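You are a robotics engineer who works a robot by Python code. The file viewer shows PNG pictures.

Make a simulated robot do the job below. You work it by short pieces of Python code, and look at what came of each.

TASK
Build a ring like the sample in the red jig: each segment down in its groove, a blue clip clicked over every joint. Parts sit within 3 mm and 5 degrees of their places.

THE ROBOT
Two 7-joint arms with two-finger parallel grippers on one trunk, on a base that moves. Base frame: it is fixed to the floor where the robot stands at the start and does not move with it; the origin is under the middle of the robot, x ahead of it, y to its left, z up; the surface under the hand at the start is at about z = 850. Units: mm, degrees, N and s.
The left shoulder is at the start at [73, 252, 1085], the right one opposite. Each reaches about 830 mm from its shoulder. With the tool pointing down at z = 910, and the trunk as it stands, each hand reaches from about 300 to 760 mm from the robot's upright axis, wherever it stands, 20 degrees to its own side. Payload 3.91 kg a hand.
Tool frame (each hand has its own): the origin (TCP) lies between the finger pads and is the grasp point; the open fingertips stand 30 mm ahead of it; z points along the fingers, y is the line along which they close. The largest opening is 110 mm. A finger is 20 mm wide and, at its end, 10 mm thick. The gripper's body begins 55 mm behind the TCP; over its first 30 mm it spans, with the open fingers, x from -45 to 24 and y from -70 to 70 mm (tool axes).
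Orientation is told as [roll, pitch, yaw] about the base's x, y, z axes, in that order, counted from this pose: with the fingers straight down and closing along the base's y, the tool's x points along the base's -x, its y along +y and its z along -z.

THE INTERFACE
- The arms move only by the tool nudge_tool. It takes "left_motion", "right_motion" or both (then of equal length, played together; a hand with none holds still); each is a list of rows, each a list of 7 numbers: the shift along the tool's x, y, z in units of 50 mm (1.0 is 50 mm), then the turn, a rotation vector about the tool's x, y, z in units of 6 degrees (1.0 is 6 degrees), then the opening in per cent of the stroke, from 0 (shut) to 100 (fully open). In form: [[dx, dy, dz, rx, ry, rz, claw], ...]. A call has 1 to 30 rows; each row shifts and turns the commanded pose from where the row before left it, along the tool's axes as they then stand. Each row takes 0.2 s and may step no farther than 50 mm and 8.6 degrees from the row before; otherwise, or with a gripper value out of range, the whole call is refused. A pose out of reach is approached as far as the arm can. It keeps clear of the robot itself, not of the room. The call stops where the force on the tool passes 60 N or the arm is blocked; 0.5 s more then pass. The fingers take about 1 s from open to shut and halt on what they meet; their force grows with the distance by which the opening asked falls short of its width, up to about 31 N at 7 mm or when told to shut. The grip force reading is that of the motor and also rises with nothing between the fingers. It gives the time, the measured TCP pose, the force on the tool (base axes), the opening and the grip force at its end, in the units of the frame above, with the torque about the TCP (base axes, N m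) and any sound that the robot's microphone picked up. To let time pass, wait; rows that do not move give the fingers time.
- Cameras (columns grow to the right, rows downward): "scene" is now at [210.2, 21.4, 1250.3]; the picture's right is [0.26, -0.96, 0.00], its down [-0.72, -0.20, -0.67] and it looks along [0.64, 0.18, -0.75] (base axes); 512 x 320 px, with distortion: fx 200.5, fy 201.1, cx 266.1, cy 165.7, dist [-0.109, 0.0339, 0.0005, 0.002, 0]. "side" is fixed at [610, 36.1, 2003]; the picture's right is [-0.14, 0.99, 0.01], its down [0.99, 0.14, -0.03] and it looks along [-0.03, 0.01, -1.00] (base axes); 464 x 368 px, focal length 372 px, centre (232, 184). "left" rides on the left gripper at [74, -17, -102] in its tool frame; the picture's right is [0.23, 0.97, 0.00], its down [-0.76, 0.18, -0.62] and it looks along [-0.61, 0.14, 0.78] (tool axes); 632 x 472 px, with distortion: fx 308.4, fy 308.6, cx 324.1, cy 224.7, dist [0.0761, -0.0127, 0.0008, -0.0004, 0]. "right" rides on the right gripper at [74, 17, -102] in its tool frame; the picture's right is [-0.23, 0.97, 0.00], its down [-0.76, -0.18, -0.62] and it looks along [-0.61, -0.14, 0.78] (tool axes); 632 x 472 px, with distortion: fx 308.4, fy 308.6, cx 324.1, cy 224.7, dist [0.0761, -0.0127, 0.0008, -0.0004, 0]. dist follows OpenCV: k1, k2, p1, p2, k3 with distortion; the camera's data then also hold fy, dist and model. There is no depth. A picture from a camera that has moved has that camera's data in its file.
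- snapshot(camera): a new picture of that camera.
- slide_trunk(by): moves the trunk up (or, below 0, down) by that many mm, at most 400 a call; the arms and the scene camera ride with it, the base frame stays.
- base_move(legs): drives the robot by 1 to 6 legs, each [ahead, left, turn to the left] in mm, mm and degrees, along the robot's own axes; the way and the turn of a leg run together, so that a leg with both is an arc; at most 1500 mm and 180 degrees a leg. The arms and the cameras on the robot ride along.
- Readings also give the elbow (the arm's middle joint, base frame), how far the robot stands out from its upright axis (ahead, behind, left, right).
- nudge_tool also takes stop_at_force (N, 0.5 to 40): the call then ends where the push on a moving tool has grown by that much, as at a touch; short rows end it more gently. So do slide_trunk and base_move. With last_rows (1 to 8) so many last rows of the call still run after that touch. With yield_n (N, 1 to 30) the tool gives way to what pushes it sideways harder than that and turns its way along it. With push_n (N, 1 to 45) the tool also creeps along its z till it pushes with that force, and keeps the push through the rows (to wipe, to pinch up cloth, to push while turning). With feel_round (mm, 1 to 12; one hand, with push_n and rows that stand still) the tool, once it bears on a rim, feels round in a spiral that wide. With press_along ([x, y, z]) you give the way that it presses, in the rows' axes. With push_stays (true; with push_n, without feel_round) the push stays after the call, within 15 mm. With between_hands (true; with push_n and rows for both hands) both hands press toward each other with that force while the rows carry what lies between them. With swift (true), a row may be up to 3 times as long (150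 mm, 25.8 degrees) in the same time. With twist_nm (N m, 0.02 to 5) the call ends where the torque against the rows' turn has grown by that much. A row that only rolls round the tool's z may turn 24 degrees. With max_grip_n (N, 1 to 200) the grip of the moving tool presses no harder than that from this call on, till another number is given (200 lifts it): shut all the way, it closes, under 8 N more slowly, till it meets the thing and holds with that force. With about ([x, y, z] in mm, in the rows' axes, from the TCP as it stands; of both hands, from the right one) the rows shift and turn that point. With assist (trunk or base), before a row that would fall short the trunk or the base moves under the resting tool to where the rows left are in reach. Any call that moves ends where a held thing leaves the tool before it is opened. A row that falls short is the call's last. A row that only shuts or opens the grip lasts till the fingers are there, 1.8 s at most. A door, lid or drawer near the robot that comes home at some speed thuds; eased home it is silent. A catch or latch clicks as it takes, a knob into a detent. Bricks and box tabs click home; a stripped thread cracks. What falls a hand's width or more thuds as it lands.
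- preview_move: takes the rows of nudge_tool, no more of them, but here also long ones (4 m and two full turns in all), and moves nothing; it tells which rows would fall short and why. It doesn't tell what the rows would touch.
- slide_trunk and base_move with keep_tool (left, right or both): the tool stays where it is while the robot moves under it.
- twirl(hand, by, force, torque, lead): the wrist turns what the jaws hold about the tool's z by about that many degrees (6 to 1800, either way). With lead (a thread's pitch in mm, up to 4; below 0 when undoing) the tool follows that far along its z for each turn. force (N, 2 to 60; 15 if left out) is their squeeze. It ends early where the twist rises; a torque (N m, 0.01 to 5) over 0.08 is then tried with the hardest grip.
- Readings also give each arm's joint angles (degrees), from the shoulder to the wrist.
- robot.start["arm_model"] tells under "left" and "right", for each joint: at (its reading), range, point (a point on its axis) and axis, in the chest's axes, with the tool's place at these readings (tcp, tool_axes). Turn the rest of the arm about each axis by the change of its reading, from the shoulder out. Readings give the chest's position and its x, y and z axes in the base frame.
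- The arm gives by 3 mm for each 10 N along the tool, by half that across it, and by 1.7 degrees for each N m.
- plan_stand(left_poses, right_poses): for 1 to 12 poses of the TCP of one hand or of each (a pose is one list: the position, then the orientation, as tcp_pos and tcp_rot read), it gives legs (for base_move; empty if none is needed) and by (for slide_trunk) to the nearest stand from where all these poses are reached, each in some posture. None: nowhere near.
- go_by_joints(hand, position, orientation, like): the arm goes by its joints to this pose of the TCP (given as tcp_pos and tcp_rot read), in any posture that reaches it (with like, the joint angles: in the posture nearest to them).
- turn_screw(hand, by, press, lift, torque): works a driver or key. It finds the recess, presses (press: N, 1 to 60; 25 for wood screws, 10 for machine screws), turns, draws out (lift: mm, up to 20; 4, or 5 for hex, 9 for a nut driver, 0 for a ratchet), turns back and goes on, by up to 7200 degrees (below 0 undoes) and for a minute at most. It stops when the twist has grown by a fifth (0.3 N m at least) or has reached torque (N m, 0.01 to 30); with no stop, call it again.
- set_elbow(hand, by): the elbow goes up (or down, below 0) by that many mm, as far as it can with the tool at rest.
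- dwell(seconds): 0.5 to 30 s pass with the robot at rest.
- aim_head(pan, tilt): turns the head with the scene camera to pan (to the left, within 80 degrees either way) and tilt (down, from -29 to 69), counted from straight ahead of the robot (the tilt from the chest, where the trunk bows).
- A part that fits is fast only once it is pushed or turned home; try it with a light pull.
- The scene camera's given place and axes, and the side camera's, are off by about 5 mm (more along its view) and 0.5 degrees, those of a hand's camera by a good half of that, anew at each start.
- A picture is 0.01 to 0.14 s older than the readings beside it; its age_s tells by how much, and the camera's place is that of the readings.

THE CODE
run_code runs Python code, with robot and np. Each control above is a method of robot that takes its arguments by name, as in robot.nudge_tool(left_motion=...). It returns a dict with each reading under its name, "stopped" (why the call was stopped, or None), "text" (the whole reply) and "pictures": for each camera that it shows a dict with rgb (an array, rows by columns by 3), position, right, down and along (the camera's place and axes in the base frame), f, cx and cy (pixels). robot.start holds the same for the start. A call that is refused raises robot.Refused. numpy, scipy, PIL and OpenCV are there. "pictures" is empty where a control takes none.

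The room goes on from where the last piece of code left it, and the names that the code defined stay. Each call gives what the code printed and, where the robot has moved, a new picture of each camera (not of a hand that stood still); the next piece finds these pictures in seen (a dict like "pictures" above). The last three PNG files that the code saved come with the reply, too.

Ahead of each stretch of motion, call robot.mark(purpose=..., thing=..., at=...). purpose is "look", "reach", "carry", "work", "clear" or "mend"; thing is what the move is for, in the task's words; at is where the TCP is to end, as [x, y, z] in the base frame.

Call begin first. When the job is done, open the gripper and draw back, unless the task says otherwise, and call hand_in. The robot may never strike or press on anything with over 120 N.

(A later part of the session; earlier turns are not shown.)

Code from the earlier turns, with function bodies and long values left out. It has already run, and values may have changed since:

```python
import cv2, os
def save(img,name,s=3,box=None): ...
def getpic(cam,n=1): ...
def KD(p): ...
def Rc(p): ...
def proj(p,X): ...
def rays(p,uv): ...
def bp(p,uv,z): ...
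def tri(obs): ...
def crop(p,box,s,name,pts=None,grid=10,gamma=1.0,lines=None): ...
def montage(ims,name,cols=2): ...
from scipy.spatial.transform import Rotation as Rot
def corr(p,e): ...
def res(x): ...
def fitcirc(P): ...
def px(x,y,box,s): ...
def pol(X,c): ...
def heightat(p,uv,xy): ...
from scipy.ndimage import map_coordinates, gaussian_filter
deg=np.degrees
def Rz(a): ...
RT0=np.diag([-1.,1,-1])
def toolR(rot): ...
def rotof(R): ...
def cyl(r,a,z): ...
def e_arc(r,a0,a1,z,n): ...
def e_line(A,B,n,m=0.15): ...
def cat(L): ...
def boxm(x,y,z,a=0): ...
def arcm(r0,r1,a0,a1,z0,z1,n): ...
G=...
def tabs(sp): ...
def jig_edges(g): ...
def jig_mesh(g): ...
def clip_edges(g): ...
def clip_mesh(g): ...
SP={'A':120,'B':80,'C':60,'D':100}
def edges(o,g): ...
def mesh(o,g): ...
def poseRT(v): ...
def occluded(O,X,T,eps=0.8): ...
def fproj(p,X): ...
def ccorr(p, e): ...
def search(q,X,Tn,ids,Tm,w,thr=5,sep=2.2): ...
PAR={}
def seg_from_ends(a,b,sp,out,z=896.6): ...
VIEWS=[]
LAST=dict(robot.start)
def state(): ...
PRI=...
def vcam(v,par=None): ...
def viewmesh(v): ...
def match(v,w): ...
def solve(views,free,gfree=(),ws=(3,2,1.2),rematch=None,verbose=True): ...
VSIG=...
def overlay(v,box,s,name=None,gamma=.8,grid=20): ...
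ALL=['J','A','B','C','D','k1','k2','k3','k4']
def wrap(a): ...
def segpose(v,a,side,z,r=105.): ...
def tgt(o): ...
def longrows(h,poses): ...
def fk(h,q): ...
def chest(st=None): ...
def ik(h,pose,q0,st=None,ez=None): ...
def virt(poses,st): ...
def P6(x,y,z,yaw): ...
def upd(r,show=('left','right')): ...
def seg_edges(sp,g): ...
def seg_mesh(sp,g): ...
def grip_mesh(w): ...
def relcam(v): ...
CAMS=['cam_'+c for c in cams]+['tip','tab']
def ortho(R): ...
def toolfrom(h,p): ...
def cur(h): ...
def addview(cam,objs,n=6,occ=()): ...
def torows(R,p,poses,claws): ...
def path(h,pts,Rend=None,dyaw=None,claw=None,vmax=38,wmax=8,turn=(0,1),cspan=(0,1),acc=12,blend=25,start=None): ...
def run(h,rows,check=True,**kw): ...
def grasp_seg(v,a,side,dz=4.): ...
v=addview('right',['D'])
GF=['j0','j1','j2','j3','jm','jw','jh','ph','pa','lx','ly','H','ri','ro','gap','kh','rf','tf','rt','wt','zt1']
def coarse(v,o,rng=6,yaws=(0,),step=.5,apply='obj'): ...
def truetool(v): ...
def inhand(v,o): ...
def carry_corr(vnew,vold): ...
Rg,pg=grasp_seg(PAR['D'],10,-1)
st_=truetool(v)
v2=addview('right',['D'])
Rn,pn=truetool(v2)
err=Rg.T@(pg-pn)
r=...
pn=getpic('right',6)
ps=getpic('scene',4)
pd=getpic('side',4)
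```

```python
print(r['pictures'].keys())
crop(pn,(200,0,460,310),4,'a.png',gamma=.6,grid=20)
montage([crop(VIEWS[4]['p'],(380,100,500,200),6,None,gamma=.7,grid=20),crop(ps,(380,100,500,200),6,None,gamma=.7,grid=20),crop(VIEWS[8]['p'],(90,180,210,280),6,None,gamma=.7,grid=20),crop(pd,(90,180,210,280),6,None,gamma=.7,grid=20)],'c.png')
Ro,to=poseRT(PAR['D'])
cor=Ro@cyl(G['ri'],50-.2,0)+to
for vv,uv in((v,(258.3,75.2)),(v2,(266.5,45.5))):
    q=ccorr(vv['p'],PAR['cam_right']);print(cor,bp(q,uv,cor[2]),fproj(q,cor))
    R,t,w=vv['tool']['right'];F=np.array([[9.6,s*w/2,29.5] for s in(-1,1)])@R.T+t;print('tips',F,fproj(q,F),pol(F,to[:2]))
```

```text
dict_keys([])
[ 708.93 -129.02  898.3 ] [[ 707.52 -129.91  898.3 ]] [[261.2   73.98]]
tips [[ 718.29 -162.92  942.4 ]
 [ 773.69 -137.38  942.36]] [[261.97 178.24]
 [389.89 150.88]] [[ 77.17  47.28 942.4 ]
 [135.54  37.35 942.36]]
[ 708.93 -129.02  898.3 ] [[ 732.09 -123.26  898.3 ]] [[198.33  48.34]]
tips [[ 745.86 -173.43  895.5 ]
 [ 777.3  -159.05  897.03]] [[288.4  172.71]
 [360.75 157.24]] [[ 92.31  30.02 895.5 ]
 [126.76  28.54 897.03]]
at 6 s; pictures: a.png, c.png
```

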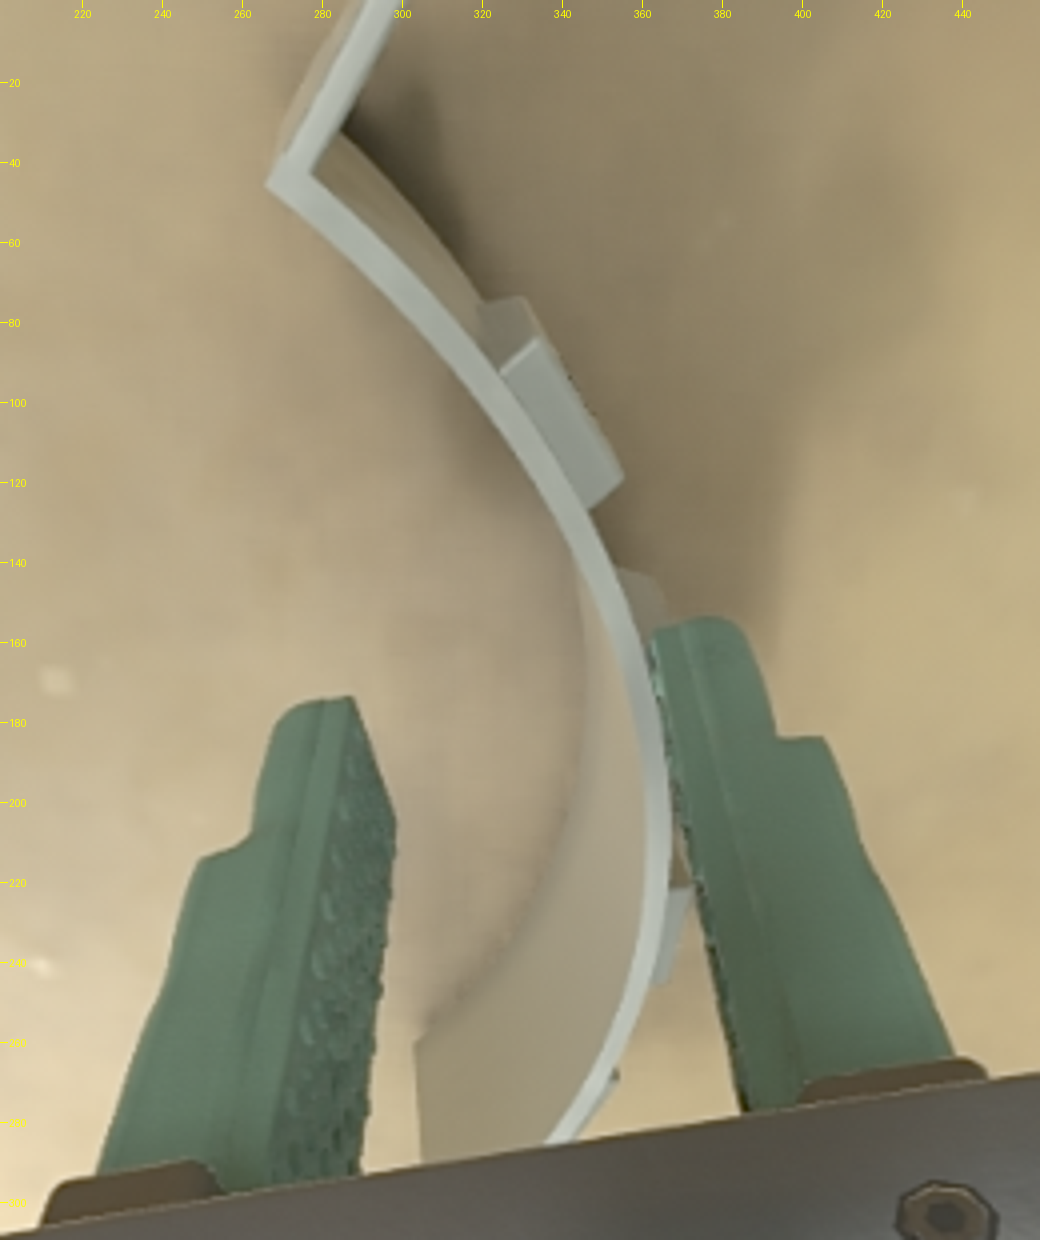

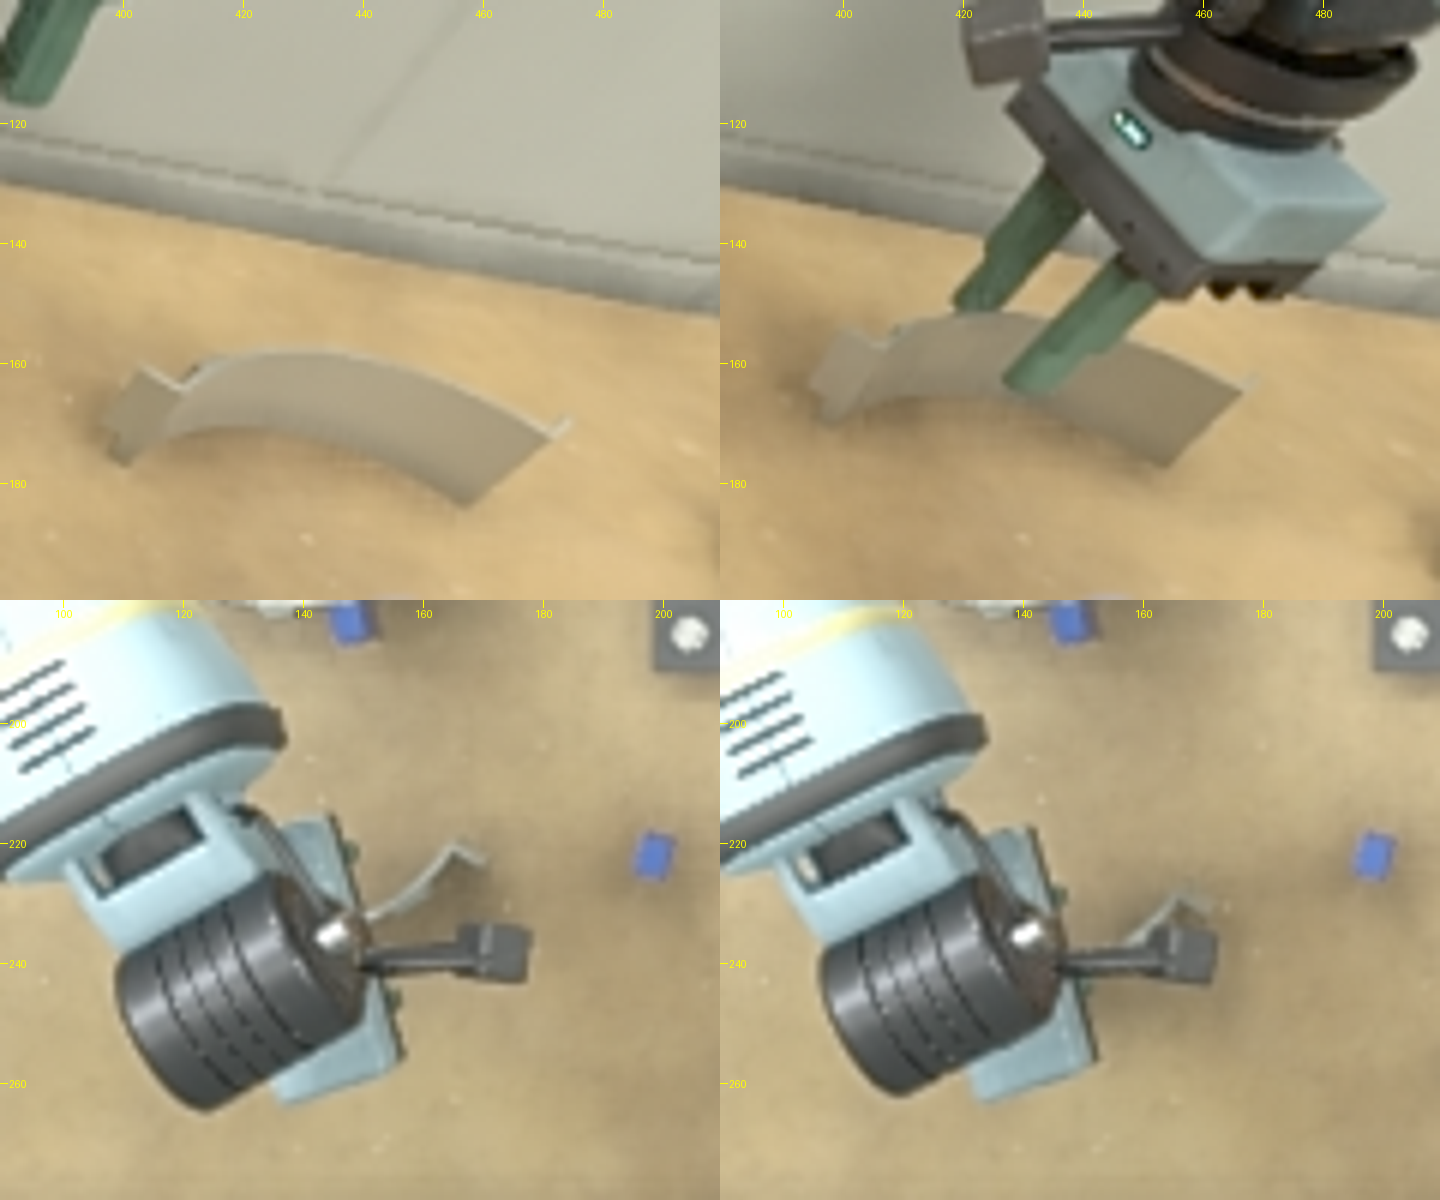

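```python
PAR['D1']=PAR['D'].copy();PAR['D1'][:2]+=[24.5,6.5];carry_corr(v2,v);v2['objs']=['D1']
coarse(v2,'D1',rng=6,yaws=np.arange(-6,6.1,1.5),step=.75);solve([v2],['D1'],ws=(4,3,2))
Rg,pg=grasp_seg(PAR['D1'],10,-1);print(pg,rotof(Rg))
Rold,pold=grasp_seg(PAR['D'],10,-1)
tg=np.r_[pg[:2],942]
robot.mark(purpose='mend',thing='ring segment with four tabs',at=tg.round(1).tolist())
r=run('right',path('right',[pold+[0,0,33],tg],Rg,claw=55,start=(Rold,pold),vmax=15,acc=8,blend=6,cspan=(.45,.9),turn=(.5,1)))
```

```text
coarse D1 3.94 0.0 0.0 0.0
D1 [ 688.57 -213.74  898.11   14.65] +- [1.54 1.52 1.54 0.17]
view 9 right [-0.    0.   -0.    0.11 -0.04 -0.02] {'D1': 114} med 0.22
[ 783.05 -170.4   902.11] [  0.     0.   -65.35]
t 7.7 stopped: None {"right joints allow a turn about the tool's z of": [260.0, -80.0]}
  right [784.8, -170.2, 940.5] [-0.2, 0.3, -65.5] F [0.6, 0.4, 0.0] T [-0.03, -0.03, -0.01] w 61.0 g 0.1 q [127.5, 25.5, -96.5, 46.2, -82.8, 91.8, -86.1]
  rows 6 tool [ 782.93 -171.89  941.19] [ -0.31   0.32 -65.46]
at 8 s; pictures: scene, right, left, side
```

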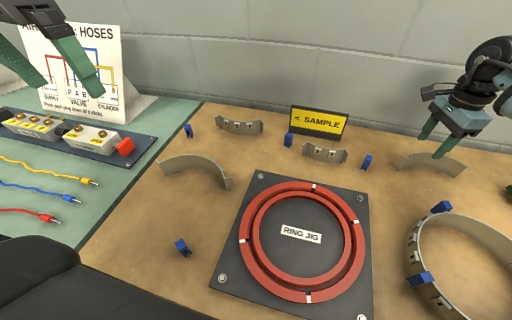

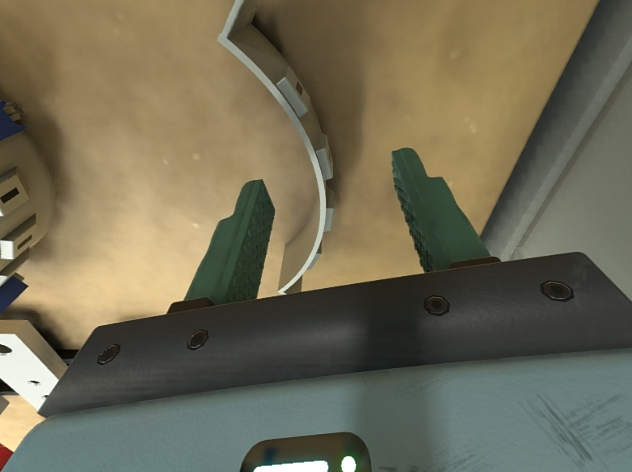

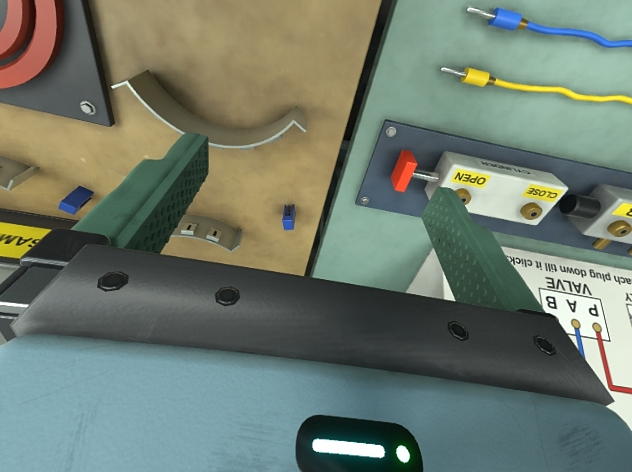

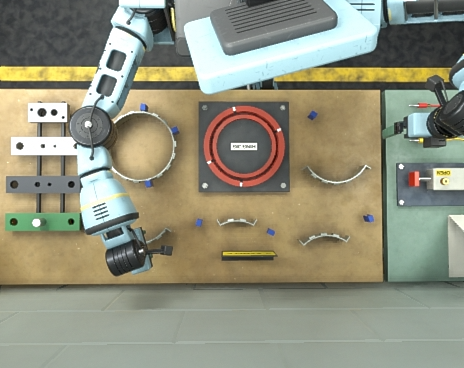

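```python
def look(h,o,others=(),rng=5,yaws=(-3,-1.5,0,1.5,3),fixz=True,quiet=False):
    """pose of one part in this picture's own frame"""
    v=addview(h,[o],occ=others);v['fixed']=True
    if fixz: PRI[o]=(PAR[o].copy(),[30,30,1.5,30]+[3,3][:len(PAR[o])-4])
    coarse(v,o,rng=rng,yaws=yaws,step=.6);solve([v],[o],ws=(3,2,1.5),verbose=False);PRI.pop(o,None)
    v['med']=np.median(np.abs(v['r']));print('look',v['id'],o,PAR[o],'n',len(v['r']),'med %.2f'%v['med']);return v
v=look('right','D1')
Rg,pg=grasp_seg(PAR['D1'],10,-1);print(pg,rotof(Rg))
robot.mark(purpose='reach',thing='ring segment with four tabs',at=pg.round(1).tolist())
if v['med']<.3:
    r=run('right',path('right',[pg],Rg,vmax=10,acc=6),stop_at_force=8)
    v=look('right','D1');Rg,pg=grasp_seg(PAR['D1'],10,-1);Rn,pn=truetool(v);err=Rg.T@(pg-pn);print('err',err,rotof(Rn),rotof(Rg))
    pre=inhand(v,'D1')
    if v['med']<.3 and np.abs(err).max()<2.5 and not r['stopped']:
        r=run('right',[[0,0,0,0,0,0,c] for c in(40,28,20,14,10,6,0,0,0)],check=False)
```

```text
coarse D1 5.64 -3.8000000000000007 -2.6000000000000014 0
look 10 D1 [ 684.58 -215.87  898.46   14.61] n 173 med 0.12
[ 779.08 -172.59  902.46] [  0.     0.   -65.39]
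t 10.0 stopped: None {"right joints allow a turn about the tool's z of": [260.0, -80.0]}
  right [780.3, -171.8, 900.2] [0.2, 0.0, -65.4] F [0.7, -0.9, 0.0] T [0.01, -0.04, -0.03] w 61.0 g 0.0 q [124.1, 27.3, -97.0, 50.0, -84.3, 87.7, -84.2]
  rows 6 tool [ 779.94 -174.46  903.1 ] [  0.02  -0.   -65.44]
coarse D1 4.51 0.3999999999999968 -1.4000000000000021 0
look 11 D1 [ 685.21 -217.06  899.78   14.58] n 132 med 0.14
err [ 0.65  0.07 -0.68] [  0.02  -0.   -65.44] [  0.     0.   -65.42]
t 13.1 stopped: None {'left_mean force': [-0.01, 0.05, 0.01], 'right_mean force': [-0.14, -0.02, 0.01], "right joints allow a turn about the tool's z of": [260.0, -80.0]}
  right [780.3, -171.8, 900.2] [0.2, 0.0, -65.5] F [-0.5, 0.2, -0.3] T [0.05, 0.01, -0.04] w 8.8 g 21.4 q [124.2, 27.3, -97.0, 50.0, -84.3, 87.7, -84.1]
  rows 9 tool [ 779.99 -174.37  903.2 ] [  0.05  -0.01 -65.51]
at 13 s; pictures: scene, right, side
```

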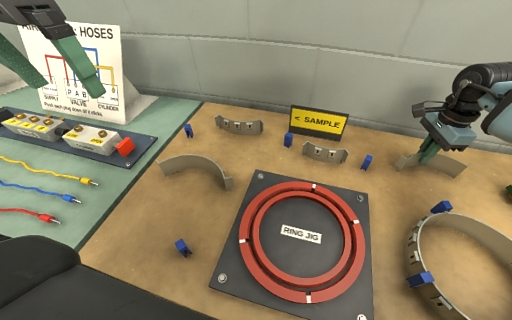

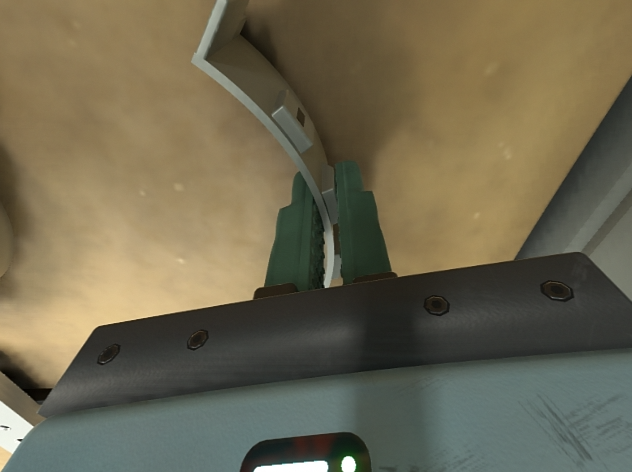

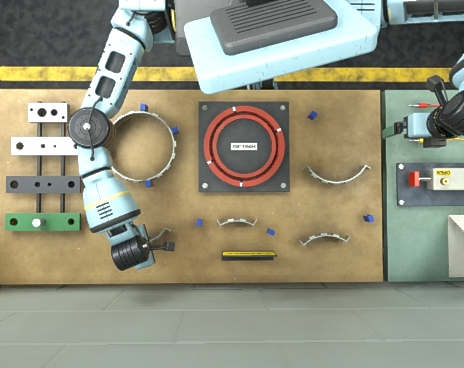

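```python
def topar(R,t):
    yaw=deg(np.arctan2(R[1,0],R[0,0]));rv=Rot.from_matrix(Rz(yaw).T@R).as_rotvec(degrees=True);return np.r_[t,yaw+rv[2],rv[:2]]
def toolfor(ih,target):
    Ro,to=poseRT(target);R=Ro@ih[0].T;return R,to-R@ih[1]
def showih(ih,a=0,r=104):
    return (ih[0]@cyl(r,a,0)+ih[1]).round(2),topar(RT0@ih[0],ih[1])[3:].round(2)
PAR['D2']=np.r_[PAR['D1'],0,0]
v=look('right','D2',rng=2);IH=inhand(v,'D2');print(showih(pre,10),showih(IH,10))
overlay(v,(170,0,400,300),4,'a.png')
Rt,pt=toolfor(pre,tgt('D'));print(pt,rotof(Rt))
Rt=toolR([0,0,rotof(Rt)[2]]);p0=cur('right')[1]
robot.mark(purpose='carry',thing='ring segment with four tabs',at=pt.round(1).tolist())
rows=path('right',[np.r_[p0[:2]-[8,0],988],np.r_[pt[:2],988],pt+[0,0,23]],Rt,turn=(.08,.88),blend=45,wmax=8.3);print(len(rows))
r=run('right',rows)
```

```text
coarse D2 4.48 -0.19999999999999973 -0.19999999999999973 0
look 12 D2 [ 685.6  -217.88  900.11   15.05    0.05    0.08] n 80 med 0.08
(array([0.66, 0.13, 3.32]), array([80.01, -0.  ,  0.02])) (array([0.56, 0.05, 3.21]), array([80.56,  0.05,  0.13]))
[442.55 -30.93 913.06] [  0.02  -0.   173.16]
21
t 17.8 stopped: None {"right joints allow a turn about the tool's z of": [70.0, -280.0]}
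  right [441.8, -26.7, 933.2] [0.4, 0.2, 173.3] F [0.1, -0.1, -3.0] T [-0.04, -0.03, 0.01] w 8.8 g 21.3 q [141.7, 31.2, -103.7, 129.2, -77.6, 77.4, 109.0]
  rows 21 tool [442.06 -28.99 932.11] [  0.34   0.22 173.43]
at 18 s; pictures: scene, right, side, a.png
```

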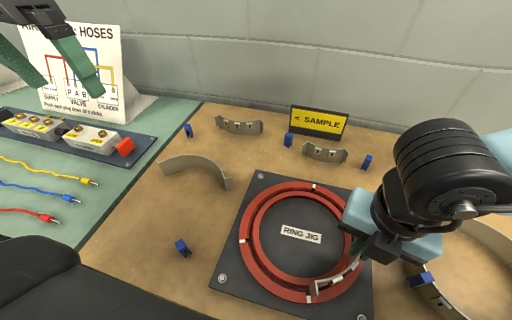

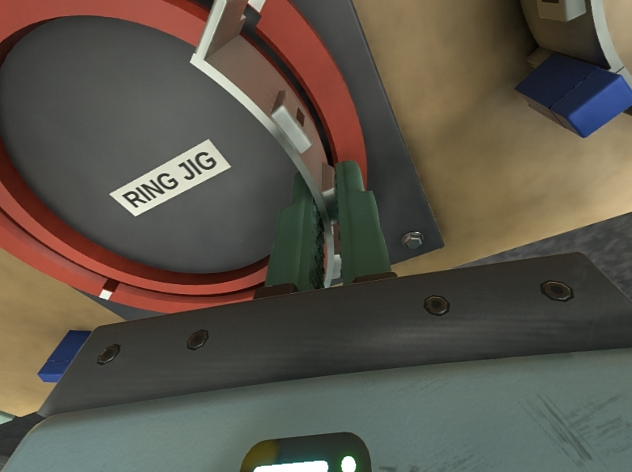

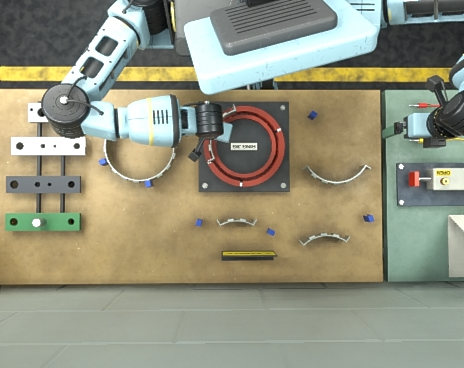

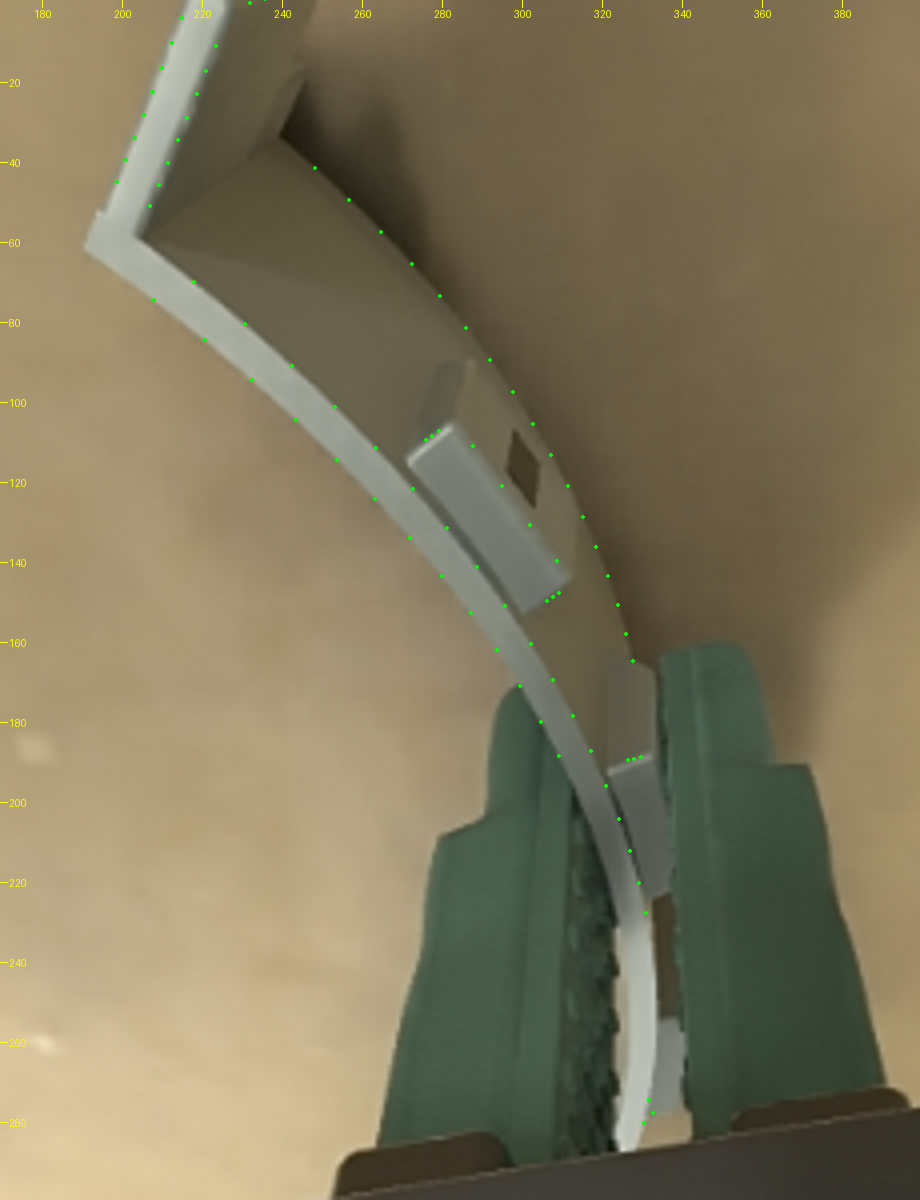

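```python
PLACED=[]
def jiglook(h,o,ih,name,extra=()):
    R,t=cur(h);PAR[name]=topar(R@ih[0],R@ih[1]+t)
    v=addview(h,['J'],occ=[name]+PLACED);coarse(v,'J',rng=5,apply='view');solve([v],[],ws=(4,2.5,1.5),verbose=False)
    print('jig n',len(v['r']),'med %.2f'%np.median(np.abs(v['r'])),'view corr',PAR['v%d'%v['id']][:3]@Rc(v['p']),PAR['v%d'%v['id']][3:]@Rc(v['p']))
    R,t=truetool(v);PAR[name]=topar(R@ih[0],R@ih[1]+t);print('by earlier in-hand',PAR[name])
    v['fixed']=True;v['objs']=[name];v['occ']=['J']+PLACED;PRI[name]=(PAR[name].copy(),[1.5,1.5,.7,1.5,1,1])
    solve([v],[name],ws=(3,2,1.5),verbose=False);PRI.pop(name);print('now',PAR[name],'n',len(v['r']),'med %.2f'%np.median(np.abs(v['r'])))
    v['objs']=['J',name];v['occ']=list(PLACED);return v
def seg_err(name,P=None):
    o=name[0];Ro,to=poseRT(PAR[name] if P is None else P);Rt,tt=poseRT(tgt(o))
    for a in(-SP[o]/2,0,SP[o]/2):
        x=cyl(102,a,-G['H']);print('  foot at',a,'radial,tangential,z',Rz(a).T@Rt.T@(Ro@x+to-Rt@x-tt))
v=jiglook('right','D',IH,'D3');seg_err('D3');print(showih(inhand(v,'D3'),10))
overlay(v,(0,0,460,320),3.2,'a.png')
vs=addview('scene',['J'],occ=['D3']);solve([vs],[],ws=(3,2,1.5),verbose=False);vs['objs']=['J','D3'];vs['tool']={}
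overlay(vs,(290,245,380,315),12,'b.png')
crop(v['p'],(180,0,300,70),10,'c.png',gamma=.6)
```

```text
coarse J 6.01 -1.5 0.0 0
jig n 203 med 0.16 view corr [ 1.99 -0.2   0.34] [0.01 0.03 0.04]
by earlier in-hand [ 455.37   74.07  928.88 -105.98    0.29   -0.18]
now [ 455.06   74.09  928.8  -105.84    0.2    -0.4 ] n 82 med 0.14
  foot at -50.0 radial,tangential,z [-0.26  0.14 19.25]
  foot at 0 radial,tangential,z [-1.41  0.9  19.77]
  foot at 50.0 radial,tangential,z [-1.56  2.28 19.79]
(array([0.5 , 0.06, 2.92]), array([80.69, -0.05, -0.1 ]))
at 18 s; pictures: a.png, b.png, c.png
```

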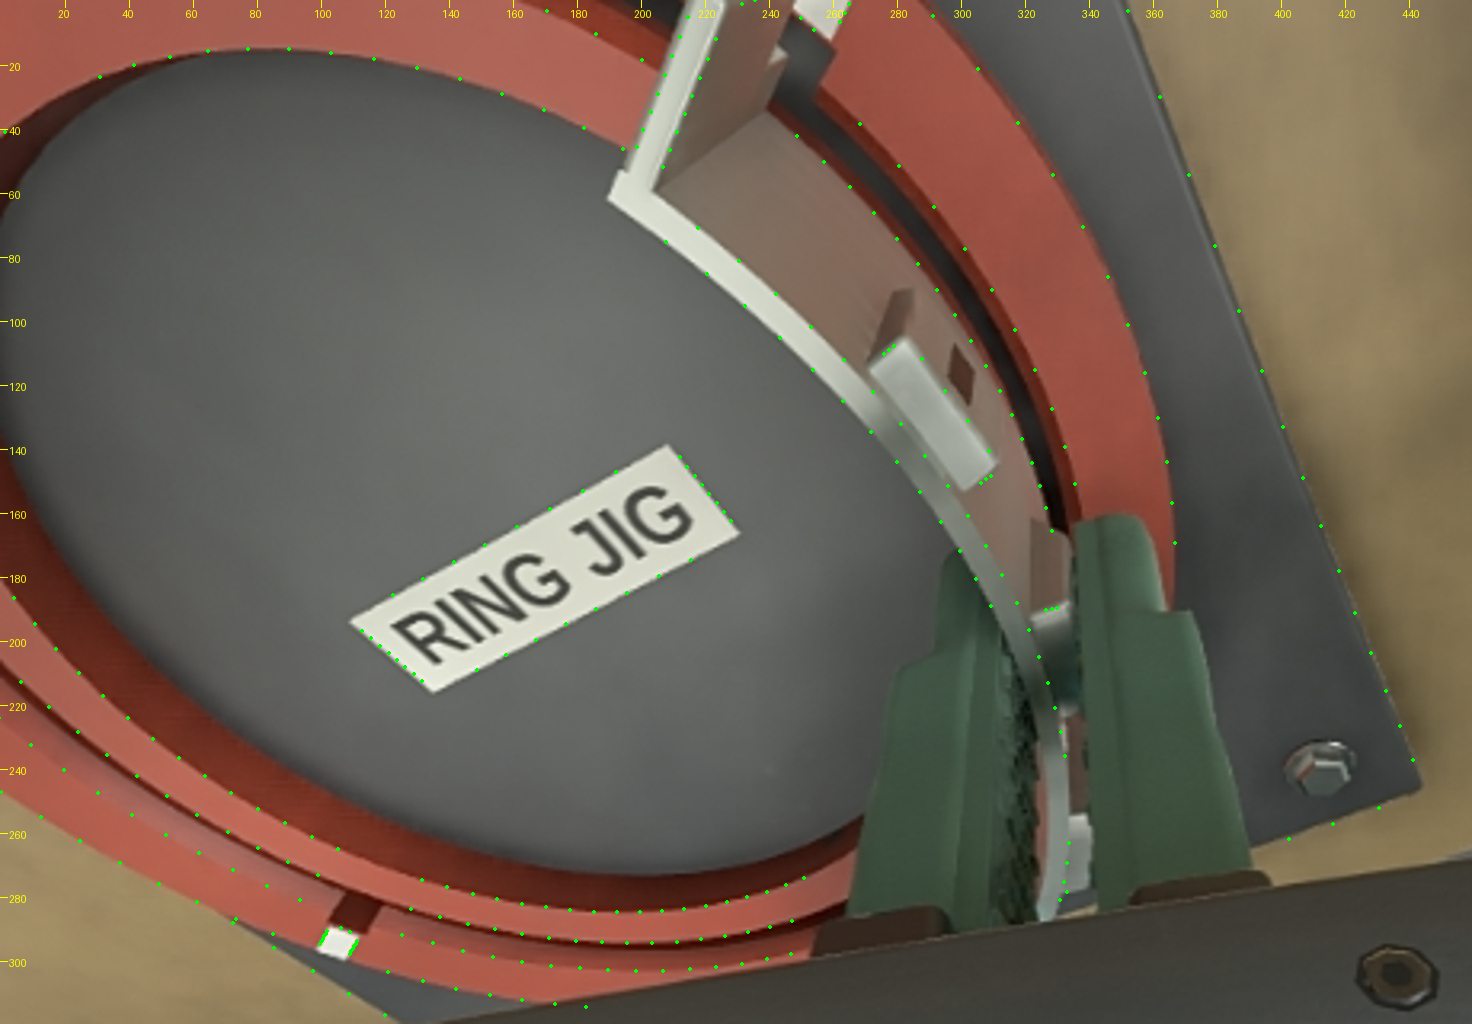

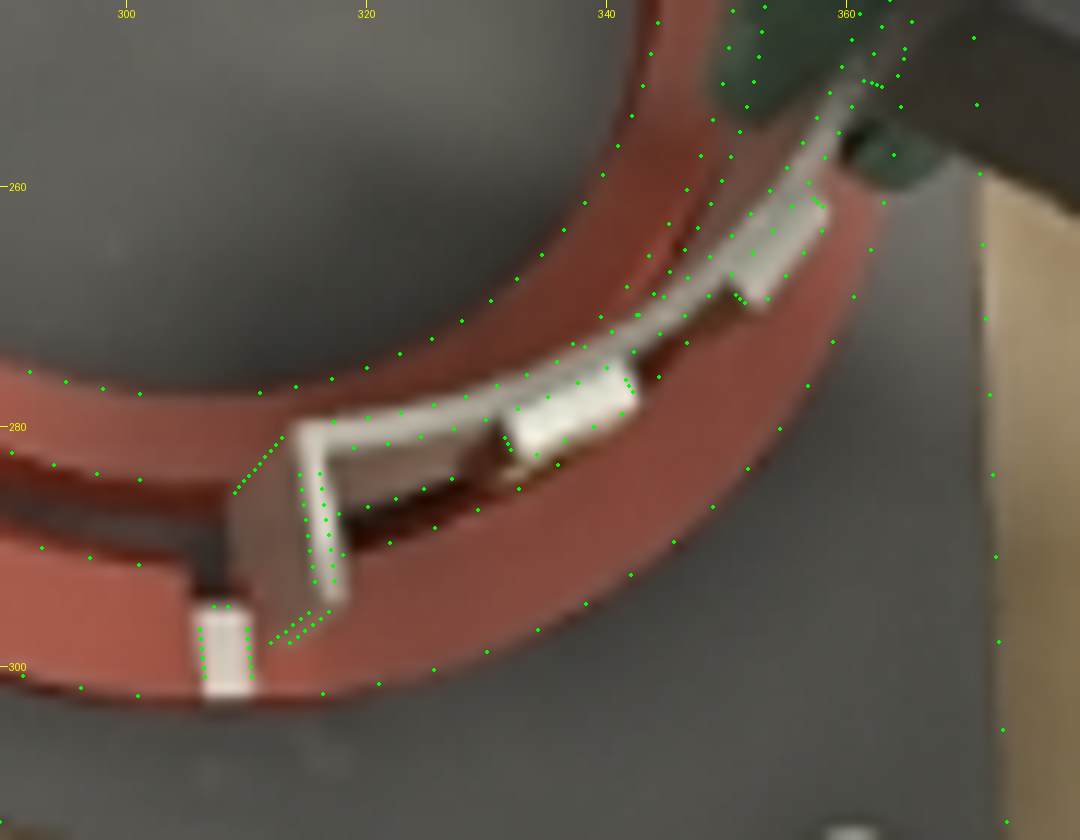

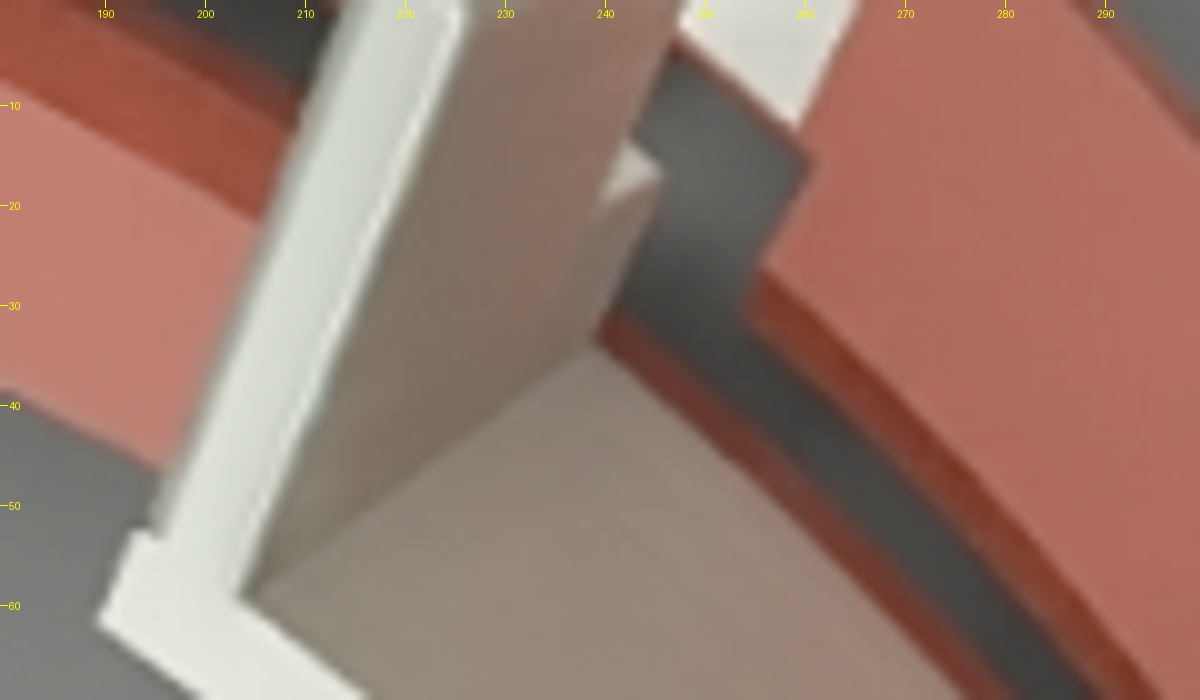

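```python
ih=inhand(v,'D3');Rt,pt=toolfor(ih,tgt('D'));st_=truetool(v);print(st_[1],rotof(st_[0]),pt,rotof(Rt))
rows=path('right',[pt+[0,0,16],pt-[0,0,3]],Rt,start=st_,vmax=3,acc=3,turn=(0,.2),blend=1.5)
r=run('right',rows,stop_at_force=6)
v=jiglook('right','D',ih,'D4');seg_err('D4');print(showih(inhand(v,'D4'),10))
```

```text
[443.98 -29.23 932.5 ] [  0.34   0.19 173.47] [442.69 -31.01 912.66] [ -0.09   0.06 172.48]
t 19.6 stopped: stopped in row 7 (right hand): the force on the tool changed by as much as was asked; the commanded pose now lies on the row's line, as far along as the tool got {"right joints allow a turn about the tool's z of": [60.0, -280.0], 'stopped in row 7 (right hand)': "the force on the tool changed by as much as was asked; the commanded pose now lies on the row's line, as far along as the tool got"}
  right [442.8, -29.1, 923.1] [-1.0, -0.1, 172.8] F [-0.1, 1.9, -1.5] T [0.02, 0.0, 0.13] w 8.8 g 21.4 q [140.3, 32.7, -104.4, 130.2, -79.8, 75.9, 109.5]
  rows 9 tool [441.35 -32.63 923.66] [ -0.92  -0.06 172.73]
coarse J 5.41 -4.0 1.5 0
jig n 199 med 0.20 view corr [ 3.34  0.03 -1.62] [ 0.05  0.04 -0.01]
by earlier in-hand [ 457.05   70.74  920.8  -106.59   -0.31    0.84]
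now [ 457.16   70.74  920.87 -106.46   -1.42    0.84] n 85 med 0.09
  foot at -50.0 radial,tangential,z [-0.46  1.24 12.12]
  foot at 0 radial,tangential,z [0.14 1.36 9.65]
  foot at 50.0 radial,tangential,z [0.6  1.   8.25]
(array([0.83, 0.04, 3.2 ]), array([80.82, -1.16, -0.1 ]))
at 20 s; pictures: scene, right, side
```

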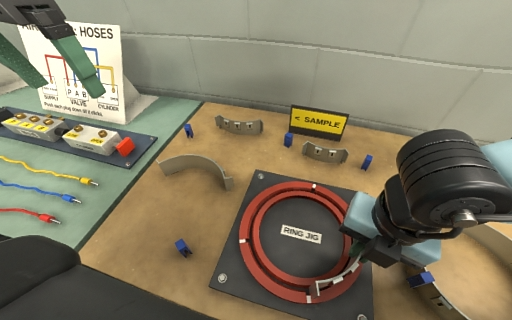

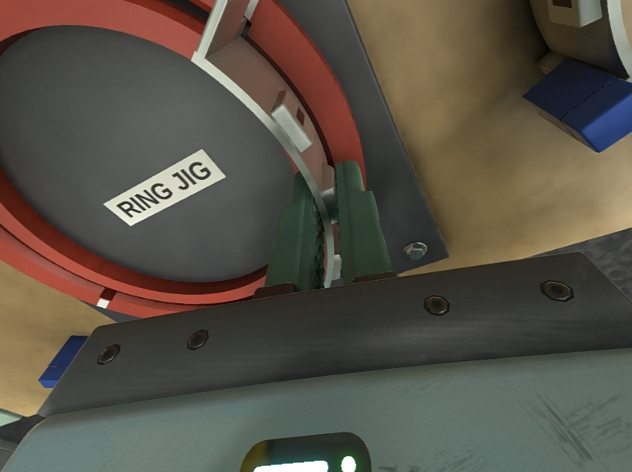

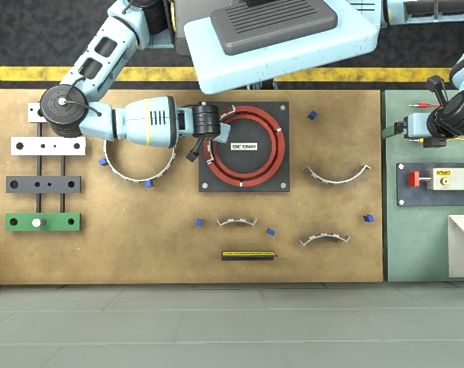

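```python
def sceneview(name):
    vs=addview('scene',['J'],occ=[name]+PLACED);solve([vs],[],ws=(3,2,1.5),verbose=False);vs['objs']=['J',name];vs['occ']=list(PLACED);return vs
vs=sceneview('D4');vs['tool']={}
montage([overlay(vs,(295,270,335,310),16),crop(vs['p'],(295,270,335,310),16,None,gamma=.6),overlay(v,(210,0,290,80),8),crop(v['p'],(80,260,144,324),10,None,gamma=.6)],'a.png')
q=vcam(VIEWS[13]);J=PAR['J']
def jloc(X,a): return (np.atleast_2d(X)-PAR['J'][:3])@Rz(PAR['J'][3]+a)
print(jloc(bp(q,[(260.8,15.3),(255.5,25.8),(258.5,12.2),(247,2)],J[2]),-60))
```

```text
[[111.61  -4.28   0.  ]
 [107.01  -4.25   0.  ]
 [111.94  -3.01   0.  ]
 [112.     2.36   0.  ]]
at 20 s; pictures: a.png
```

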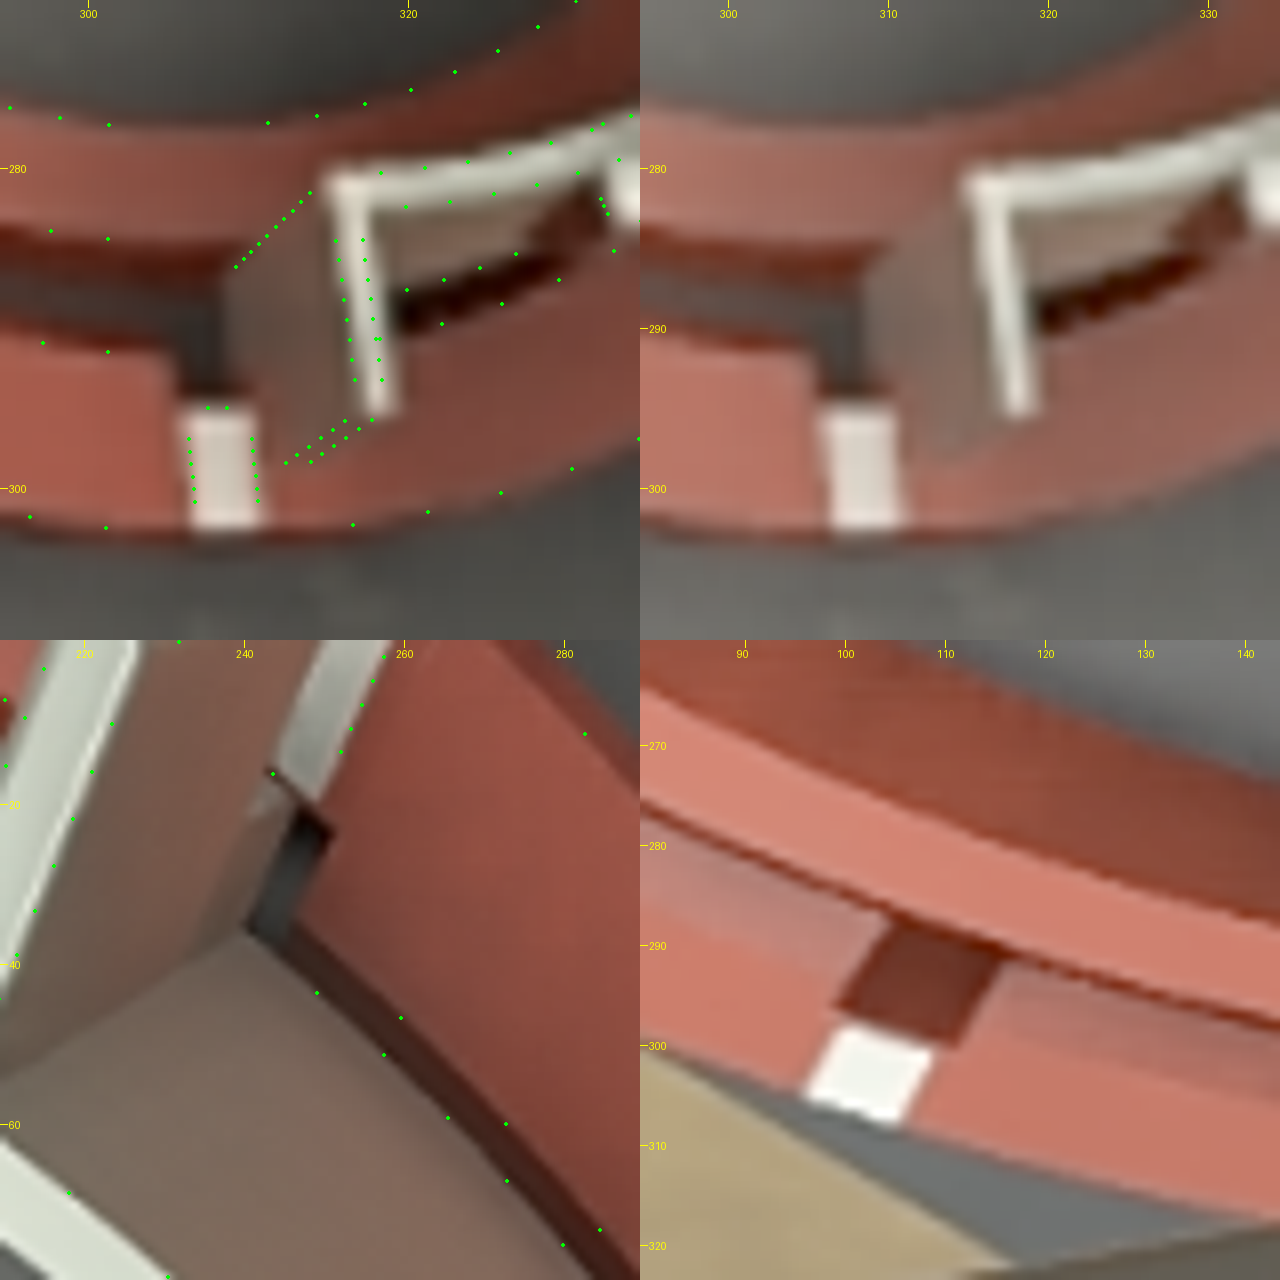

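```python
R0,p0=truetool(v);c=np.r_[PAR['J'][:2],0]
Rn=Rz(-.6)@R0;p1=Rz(-.9)@(p0-c)+c
rows=path('right',[p1+[0,0,.5],p1-[0,0,13]],Rn,start=(R0,p0),vmax=2.2,acc=1.5,turn=(0,.15),blend=.3)
r=run('right',rows,stop_at_force=7)
v=jiglook('right','D',inhand(v,'D4'),'D5');seg_err('D5');print(showih(inhand(v,'D5'),10))
```

```text
t 21.9 stopped: stopped in row 9 (right hand): the force on the tool changed by as much as was asked; the commanded pose now lies on the row's line, as far along as the tool got {"right joints allow a turn about the tool's z of": [60.0, -280.0], 'stopped in row 9 (right hand)': "the force on the tool changed by as much as was asked; the commanded pose now lies on the row's line, as far along as the tool got"}
  right [440.0, -30.3, 913.4] [-0.8, 0.7, 172.0] F [1.6, 1.7, -3.2] T [-0.02, -0.14, 0.03] w 8.8 g 21.6 q [139.5, 32.0, -105.2, 131.2, -82.1, 75.4, 112.2]
  rows 9 tool [439.15 -30.52 914.21] [ -0.74   0.72 171.98]
coarse J 5.33 -3.0 3.0 0
jig n 163 med 0.21 view corr [ 2.38 -1.39 -1.52] [0.07 0.01 0.04]
by earlier in-hand [ 455.3    71.22  911.18 -107.15   -0.6     0.81]
now [ 454.36   71.51  911.72 -106.7    -1.48    1.37] n 80 med 0.17
  foot at -50.0 radial,tangential,z [ 1.55 -1.4   2.47]
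  foot at 0 radial,tangential,z [-0.28 -2.04 -0.43]
  foot at 50.0 radial,tangential,z [-1.94 -1.02 -1.58]
(array([ 0.65, -0.14,  3.94]), array([81.26, -2.05,  0.47]))
at 22 s; pictures: scene, right, side
```

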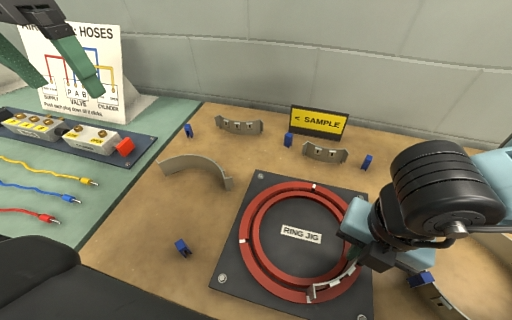

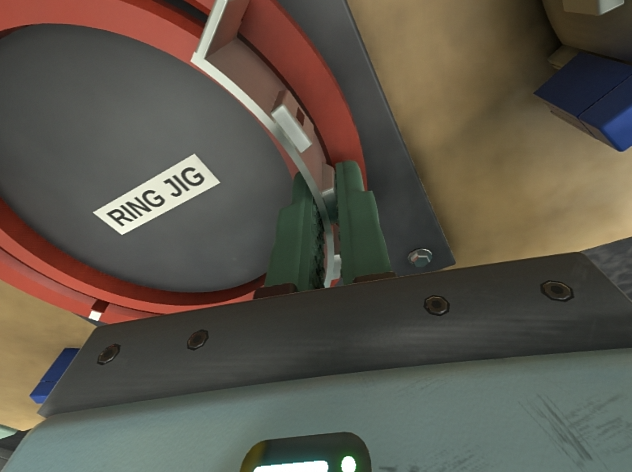

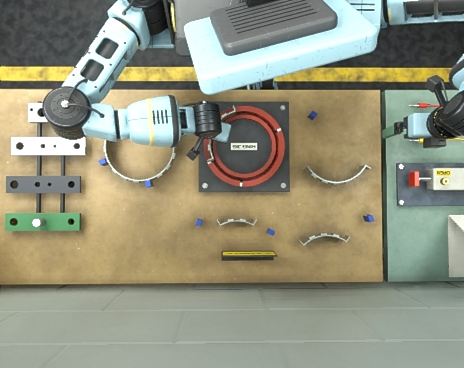

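```python
robot.mark(purpose='clear',thing='ring segment with four tabs',at=[441,-31,965])
r=run('right',[[0,0,.03,0,0,0,0],[0,0,0,0,0,0,12],[0,0,0,0,0,0,28],[0,0,0,0,0,0,45]],check=False)
def jig_mesh(g): return np.vstack([arcm(g['j0']+.4,g['j1'],0,360,-g['jh'],0,48),arcm(g['j2']+.3,g['j3'],0,360,-g['jh'],0,48),arcm(g['j1'],g['j2']+.3,0,360,-g['jh'],-4,48)])
def seated(h,names,tilt=True):
    v=addview(h,['J'],occ=list(set(names+PLACED)))
    if h!='scene': coarse(v,'J',rng=5,apply='view')
    solve([v],[],ws=(4,2.5,1.5),verbose=False);print(h,'jig n',len(v['r']),'med %.2f'%np.median(np.abs(v['r'])))
    v['fixed']=True;v['objs']=names;v['occ']=['J']+[o for o in PLACED if o not in names]
    for n in names:
        PRI[n]=(np.r_[tgt(n[0]),0,0],[1.5,1.5,1.,1.,.7,.7] if tilt else [1.5,1.5,.05,1,.02,.02])
        if h!='scene': coarse(v,n,rng=2,yaws=(-1,0,1))
    solve([v],names,ws=(3,2,1.5),verbose=False)
    for n in names: PRI.pop(n);print(n,PAR[n],len(v['m'][n][0]),'med %.2f'%np.median(np.abs(v['r'])));seg_err(n)
    v['objs']=['J']+names;v['occ']=v['occ'][1:];return v
PAR['Dp']=np.r_[tgt('D'),0,0];PLACED.append('Dp')
v=seated('right',['Dp']);vs=sceneview('Dp');vs['tool']={}
montage([overlay(v,(150,0,400,300),3),overlay(vs,(295,250,365,320),11)],'a.png')
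```

```text
t 23.4 stopped: None {'left_mean force': [0.23, 0.1, 0.06], 'right_mean force': [-0.12, 0.25, -0.06], "right joints allow a turn about the tool's z of": [60.0, -280.0]}
  right [439.2, -29.3, 912.9] [-0.3, 0.1, 172.0] F [-0.7, 0.5, -0.8] T [-0.01, 0.01, 0.01] w 49.6 g 0.1 q [139.3, 31.5, -105.2, 130.5, -81.5, 75.7, 111.9]
  rows 4 tool [438.63 -29.52 912.46] [ -0.22   0.24 172.07]
coarse J 5.67 -2.5 1.5 0
right jig n 181 med 0.19
coarse Dp 5.98 -1.0 0.0 0
Dp [ 454.91   72.26  910.2  -106.97   -0.4     0.2 ] 98 med 0.15
  foot at -50.0 radial,tangential,z [ 0.68 -0.99  0.77]
  foot at 0 radial,tangential,z [-0.12 -1.25  0.1 ]
  foot at 50.0 radial,tangential,z [-0.83 -0.81 -0.32]
at 23 s; pictures: scene, right, side, a.png
```

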